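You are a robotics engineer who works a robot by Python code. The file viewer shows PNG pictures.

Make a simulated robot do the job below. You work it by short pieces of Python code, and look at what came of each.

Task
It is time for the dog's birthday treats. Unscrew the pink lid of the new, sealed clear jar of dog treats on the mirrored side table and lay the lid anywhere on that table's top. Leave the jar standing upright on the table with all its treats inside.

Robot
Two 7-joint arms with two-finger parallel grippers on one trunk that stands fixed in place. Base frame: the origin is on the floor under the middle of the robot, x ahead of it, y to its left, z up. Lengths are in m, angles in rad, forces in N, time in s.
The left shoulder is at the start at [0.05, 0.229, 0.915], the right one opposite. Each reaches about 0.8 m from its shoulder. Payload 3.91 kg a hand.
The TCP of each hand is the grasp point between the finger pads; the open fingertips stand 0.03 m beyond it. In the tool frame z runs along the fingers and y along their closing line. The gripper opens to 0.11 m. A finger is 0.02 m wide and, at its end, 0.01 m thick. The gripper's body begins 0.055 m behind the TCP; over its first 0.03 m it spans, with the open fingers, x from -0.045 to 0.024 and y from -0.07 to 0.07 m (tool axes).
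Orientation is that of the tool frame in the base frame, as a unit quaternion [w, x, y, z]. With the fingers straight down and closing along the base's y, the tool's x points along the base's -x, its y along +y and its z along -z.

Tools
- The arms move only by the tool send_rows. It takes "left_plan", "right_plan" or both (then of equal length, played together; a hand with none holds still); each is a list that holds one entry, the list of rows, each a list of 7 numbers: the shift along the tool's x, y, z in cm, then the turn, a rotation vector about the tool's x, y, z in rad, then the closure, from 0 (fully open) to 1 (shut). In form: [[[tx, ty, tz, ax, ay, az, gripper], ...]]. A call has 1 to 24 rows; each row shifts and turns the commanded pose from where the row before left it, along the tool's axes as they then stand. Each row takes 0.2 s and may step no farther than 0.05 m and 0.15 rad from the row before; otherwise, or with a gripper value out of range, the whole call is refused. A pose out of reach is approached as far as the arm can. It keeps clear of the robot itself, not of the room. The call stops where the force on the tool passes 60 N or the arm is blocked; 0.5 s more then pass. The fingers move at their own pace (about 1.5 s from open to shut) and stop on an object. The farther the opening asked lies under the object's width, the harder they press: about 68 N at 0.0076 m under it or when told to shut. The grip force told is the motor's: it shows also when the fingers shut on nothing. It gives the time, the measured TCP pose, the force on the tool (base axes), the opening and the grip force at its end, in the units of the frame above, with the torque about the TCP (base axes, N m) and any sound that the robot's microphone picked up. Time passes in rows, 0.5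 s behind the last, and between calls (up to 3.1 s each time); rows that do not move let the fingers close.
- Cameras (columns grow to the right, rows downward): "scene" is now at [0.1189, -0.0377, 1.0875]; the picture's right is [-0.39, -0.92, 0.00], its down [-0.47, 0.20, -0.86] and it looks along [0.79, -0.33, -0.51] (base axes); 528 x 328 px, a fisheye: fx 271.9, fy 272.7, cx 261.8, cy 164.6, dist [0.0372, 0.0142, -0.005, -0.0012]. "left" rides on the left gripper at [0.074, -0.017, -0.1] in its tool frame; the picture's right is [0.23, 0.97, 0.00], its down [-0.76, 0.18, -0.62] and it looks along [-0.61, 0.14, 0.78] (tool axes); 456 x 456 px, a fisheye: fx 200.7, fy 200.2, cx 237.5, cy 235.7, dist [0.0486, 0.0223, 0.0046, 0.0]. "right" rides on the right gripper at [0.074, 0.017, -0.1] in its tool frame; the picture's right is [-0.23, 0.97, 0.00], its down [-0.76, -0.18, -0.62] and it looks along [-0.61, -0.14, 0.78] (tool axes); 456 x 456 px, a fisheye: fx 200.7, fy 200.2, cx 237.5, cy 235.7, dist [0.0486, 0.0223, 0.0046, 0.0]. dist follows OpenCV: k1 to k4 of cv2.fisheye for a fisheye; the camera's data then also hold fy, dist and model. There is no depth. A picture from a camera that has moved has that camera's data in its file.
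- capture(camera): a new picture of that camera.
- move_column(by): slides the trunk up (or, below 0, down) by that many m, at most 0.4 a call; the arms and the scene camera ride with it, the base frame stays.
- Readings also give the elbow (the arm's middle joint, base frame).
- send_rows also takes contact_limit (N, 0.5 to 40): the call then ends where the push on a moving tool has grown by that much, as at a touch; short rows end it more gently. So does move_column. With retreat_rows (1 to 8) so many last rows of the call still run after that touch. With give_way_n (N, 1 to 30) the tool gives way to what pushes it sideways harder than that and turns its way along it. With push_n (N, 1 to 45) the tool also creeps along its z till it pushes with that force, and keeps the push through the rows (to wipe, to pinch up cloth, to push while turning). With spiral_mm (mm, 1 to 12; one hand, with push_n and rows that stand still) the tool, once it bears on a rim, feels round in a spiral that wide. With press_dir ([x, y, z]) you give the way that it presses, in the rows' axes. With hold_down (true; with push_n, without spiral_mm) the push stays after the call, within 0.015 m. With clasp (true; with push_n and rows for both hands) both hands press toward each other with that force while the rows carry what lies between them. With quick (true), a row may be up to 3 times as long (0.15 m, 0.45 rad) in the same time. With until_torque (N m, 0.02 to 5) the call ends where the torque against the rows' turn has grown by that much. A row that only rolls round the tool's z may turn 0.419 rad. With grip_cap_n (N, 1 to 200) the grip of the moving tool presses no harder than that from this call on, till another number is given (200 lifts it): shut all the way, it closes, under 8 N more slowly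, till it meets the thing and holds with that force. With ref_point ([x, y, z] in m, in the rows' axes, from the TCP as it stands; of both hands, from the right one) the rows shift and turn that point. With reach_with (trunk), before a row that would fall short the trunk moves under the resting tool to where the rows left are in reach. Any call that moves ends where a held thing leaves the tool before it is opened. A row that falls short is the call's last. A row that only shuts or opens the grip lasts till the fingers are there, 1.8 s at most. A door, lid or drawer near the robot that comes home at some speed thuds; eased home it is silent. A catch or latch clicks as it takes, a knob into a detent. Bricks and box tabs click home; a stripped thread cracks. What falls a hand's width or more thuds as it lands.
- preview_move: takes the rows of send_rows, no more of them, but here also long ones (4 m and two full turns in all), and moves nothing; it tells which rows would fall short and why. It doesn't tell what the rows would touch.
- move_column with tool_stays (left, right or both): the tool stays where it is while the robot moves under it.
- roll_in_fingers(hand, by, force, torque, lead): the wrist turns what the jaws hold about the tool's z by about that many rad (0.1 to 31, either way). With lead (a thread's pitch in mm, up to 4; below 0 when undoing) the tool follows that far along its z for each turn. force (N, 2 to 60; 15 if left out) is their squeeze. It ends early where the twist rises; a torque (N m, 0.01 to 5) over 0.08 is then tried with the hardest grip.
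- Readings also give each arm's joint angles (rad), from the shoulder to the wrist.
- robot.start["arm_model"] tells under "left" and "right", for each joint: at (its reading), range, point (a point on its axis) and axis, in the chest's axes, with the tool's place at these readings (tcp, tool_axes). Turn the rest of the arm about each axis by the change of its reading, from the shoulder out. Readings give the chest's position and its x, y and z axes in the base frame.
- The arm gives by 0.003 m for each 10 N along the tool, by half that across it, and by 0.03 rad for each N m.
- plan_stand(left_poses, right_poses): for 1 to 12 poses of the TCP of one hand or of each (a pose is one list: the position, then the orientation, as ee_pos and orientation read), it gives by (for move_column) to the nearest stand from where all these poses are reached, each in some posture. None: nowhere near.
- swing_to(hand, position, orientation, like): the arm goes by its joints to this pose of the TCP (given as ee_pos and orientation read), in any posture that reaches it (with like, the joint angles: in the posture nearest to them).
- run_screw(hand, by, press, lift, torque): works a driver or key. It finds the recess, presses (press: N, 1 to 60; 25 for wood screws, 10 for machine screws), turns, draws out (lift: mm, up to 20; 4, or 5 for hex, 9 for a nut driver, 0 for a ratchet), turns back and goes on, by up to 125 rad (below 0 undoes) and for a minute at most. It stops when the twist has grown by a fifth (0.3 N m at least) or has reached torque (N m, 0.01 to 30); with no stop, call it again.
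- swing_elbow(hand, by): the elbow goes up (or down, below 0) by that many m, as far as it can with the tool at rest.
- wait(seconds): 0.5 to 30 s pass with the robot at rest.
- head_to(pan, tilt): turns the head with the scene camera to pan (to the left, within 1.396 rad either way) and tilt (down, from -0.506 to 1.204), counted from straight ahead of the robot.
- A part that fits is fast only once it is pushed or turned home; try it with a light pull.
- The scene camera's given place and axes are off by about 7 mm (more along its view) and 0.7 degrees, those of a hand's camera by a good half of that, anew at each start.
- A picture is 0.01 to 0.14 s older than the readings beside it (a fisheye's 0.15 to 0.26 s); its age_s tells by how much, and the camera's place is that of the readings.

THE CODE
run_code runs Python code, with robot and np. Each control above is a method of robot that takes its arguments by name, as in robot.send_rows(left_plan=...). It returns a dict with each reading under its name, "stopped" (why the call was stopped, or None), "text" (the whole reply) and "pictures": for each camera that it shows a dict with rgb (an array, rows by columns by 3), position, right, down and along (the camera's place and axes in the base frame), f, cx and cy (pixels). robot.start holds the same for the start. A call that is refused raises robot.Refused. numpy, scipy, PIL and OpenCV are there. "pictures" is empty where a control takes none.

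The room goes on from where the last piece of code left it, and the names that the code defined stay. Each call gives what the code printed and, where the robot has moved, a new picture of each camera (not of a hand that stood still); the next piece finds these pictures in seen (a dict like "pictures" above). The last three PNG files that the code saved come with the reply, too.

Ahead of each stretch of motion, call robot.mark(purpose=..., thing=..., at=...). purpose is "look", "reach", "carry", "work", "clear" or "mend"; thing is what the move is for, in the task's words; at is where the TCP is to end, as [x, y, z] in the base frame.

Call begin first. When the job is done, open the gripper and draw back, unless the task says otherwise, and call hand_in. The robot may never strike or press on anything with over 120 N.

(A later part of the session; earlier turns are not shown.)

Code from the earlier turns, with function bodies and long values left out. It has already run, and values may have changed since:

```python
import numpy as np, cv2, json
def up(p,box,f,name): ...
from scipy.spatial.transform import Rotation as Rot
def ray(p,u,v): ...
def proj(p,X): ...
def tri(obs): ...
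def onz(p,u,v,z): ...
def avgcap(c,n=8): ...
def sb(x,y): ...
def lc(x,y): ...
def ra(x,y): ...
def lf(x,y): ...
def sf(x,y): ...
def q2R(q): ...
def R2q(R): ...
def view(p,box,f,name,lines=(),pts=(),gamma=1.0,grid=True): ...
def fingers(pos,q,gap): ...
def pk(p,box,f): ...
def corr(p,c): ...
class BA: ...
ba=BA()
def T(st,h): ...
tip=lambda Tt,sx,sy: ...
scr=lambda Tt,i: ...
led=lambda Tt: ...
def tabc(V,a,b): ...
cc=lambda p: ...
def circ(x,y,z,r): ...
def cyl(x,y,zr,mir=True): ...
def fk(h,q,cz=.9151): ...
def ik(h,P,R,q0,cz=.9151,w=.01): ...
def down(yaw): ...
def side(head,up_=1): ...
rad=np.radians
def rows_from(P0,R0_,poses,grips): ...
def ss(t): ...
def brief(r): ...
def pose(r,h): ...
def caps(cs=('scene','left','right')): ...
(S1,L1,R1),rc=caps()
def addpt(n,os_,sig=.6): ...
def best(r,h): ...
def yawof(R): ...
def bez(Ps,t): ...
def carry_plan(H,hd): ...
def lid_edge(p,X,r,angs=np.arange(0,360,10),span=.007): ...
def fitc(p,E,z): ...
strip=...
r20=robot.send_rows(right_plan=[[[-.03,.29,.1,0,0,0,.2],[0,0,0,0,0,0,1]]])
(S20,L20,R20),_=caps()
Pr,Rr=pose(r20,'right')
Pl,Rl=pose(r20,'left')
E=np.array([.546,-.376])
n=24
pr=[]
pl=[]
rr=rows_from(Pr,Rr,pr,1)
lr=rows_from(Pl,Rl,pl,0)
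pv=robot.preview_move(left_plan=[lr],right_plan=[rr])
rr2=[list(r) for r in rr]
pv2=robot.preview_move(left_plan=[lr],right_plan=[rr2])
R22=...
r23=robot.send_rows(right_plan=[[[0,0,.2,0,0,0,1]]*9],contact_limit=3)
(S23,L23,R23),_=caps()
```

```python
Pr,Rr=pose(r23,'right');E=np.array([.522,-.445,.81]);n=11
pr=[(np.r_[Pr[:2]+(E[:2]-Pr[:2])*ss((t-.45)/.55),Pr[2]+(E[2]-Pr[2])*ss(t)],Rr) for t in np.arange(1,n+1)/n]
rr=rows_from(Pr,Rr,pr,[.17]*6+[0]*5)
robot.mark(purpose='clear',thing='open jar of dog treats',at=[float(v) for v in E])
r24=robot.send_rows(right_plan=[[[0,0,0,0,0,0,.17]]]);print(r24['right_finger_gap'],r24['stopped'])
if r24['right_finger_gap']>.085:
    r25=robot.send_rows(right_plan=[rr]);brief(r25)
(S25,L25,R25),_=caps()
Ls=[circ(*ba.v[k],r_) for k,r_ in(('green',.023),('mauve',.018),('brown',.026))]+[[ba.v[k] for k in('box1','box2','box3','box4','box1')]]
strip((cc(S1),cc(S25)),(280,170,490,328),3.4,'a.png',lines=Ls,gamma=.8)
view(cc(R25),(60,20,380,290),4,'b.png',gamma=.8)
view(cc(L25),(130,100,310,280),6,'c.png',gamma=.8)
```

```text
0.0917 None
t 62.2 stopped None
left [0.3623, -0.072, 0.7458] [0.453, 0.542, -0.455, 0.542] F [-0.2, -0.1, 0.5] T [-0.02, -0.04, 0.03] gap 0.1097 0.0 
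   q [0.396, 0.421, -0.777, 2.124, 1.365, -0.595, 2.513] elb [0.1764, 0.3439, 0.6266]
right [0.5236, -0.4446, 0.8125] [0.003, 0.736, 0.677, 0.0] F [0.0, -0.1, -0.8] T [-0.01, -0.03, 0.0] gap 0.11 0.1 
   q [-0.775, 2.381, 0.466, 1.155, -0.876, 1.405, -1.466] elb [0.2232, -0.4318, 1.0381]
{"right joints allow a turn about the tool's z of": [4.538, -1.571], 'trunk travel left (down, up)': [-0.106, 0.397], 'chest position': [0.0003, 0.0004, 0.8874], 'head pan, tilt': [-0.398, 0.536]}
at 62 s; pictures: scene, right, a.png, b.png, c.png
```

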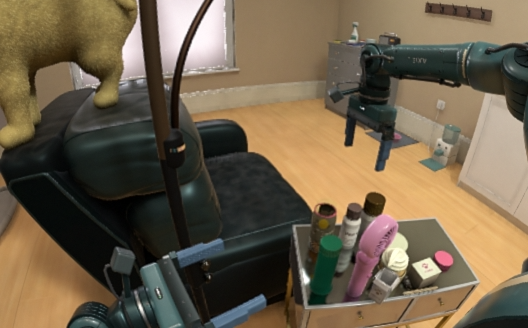

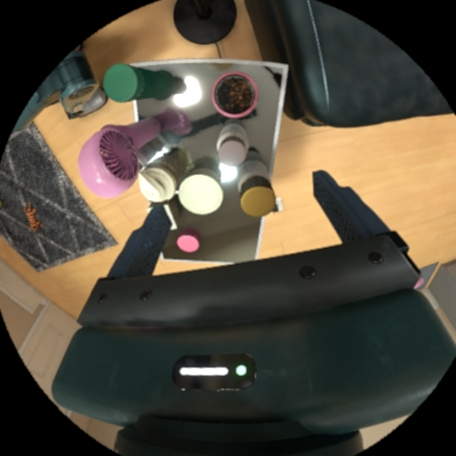

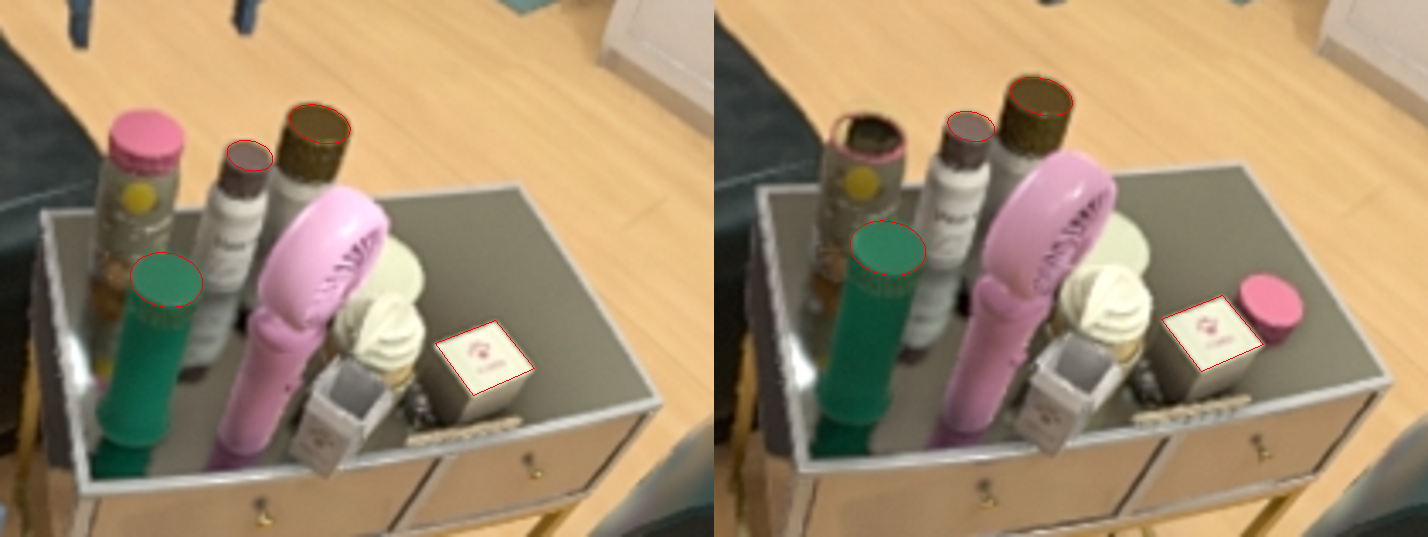

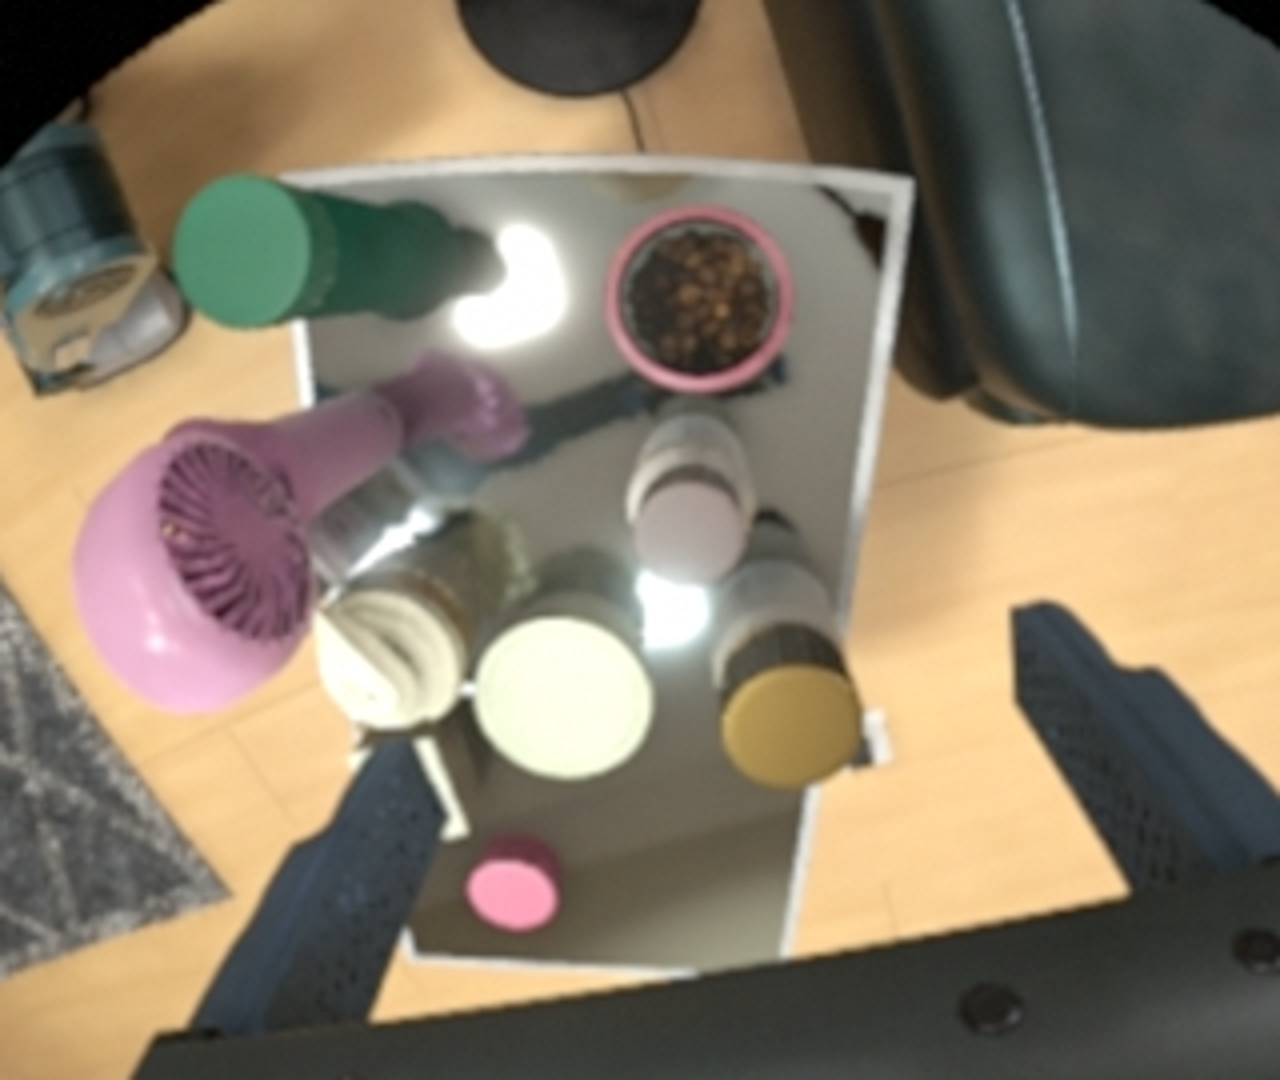

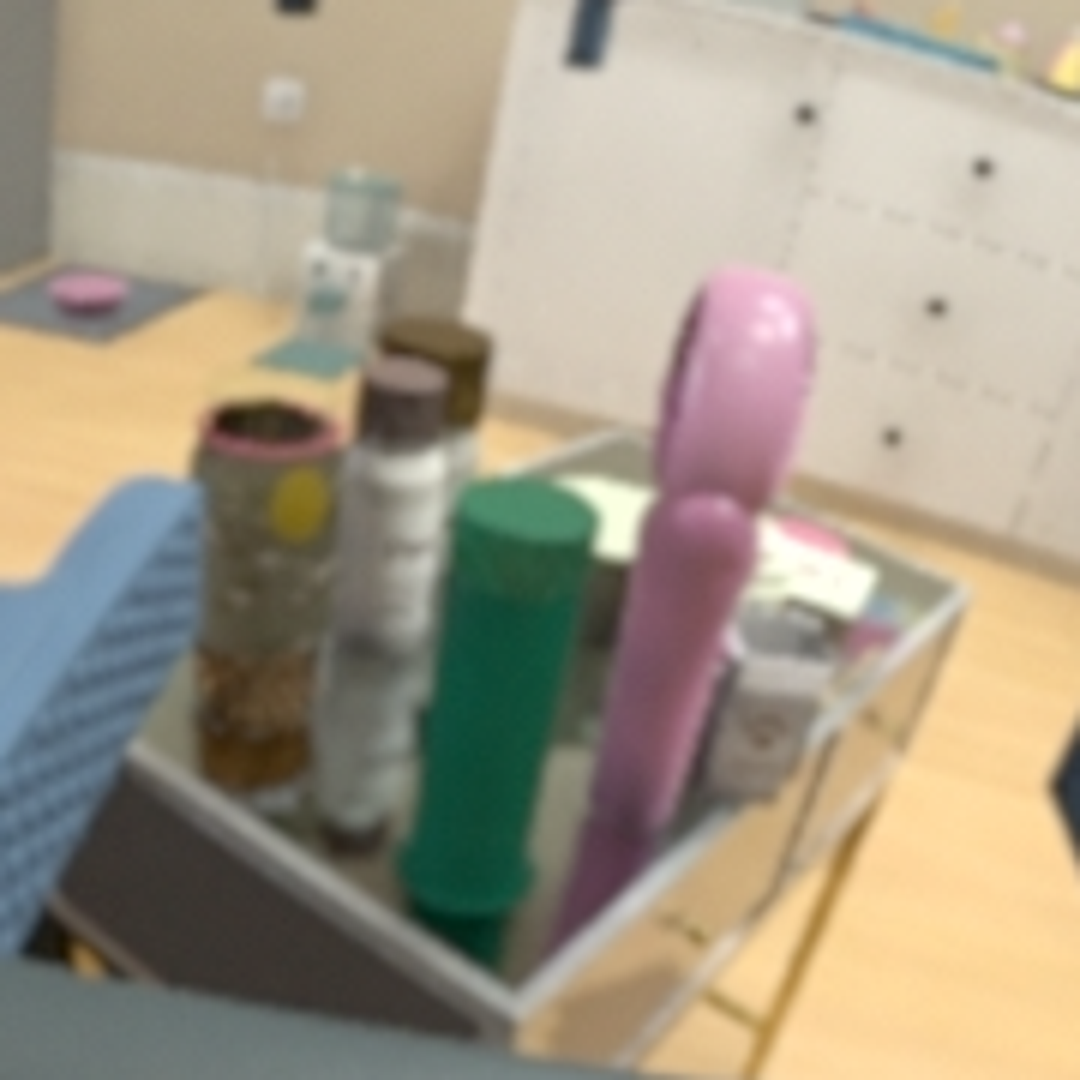

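Request:
hand_in()

```text
Handed in.
```

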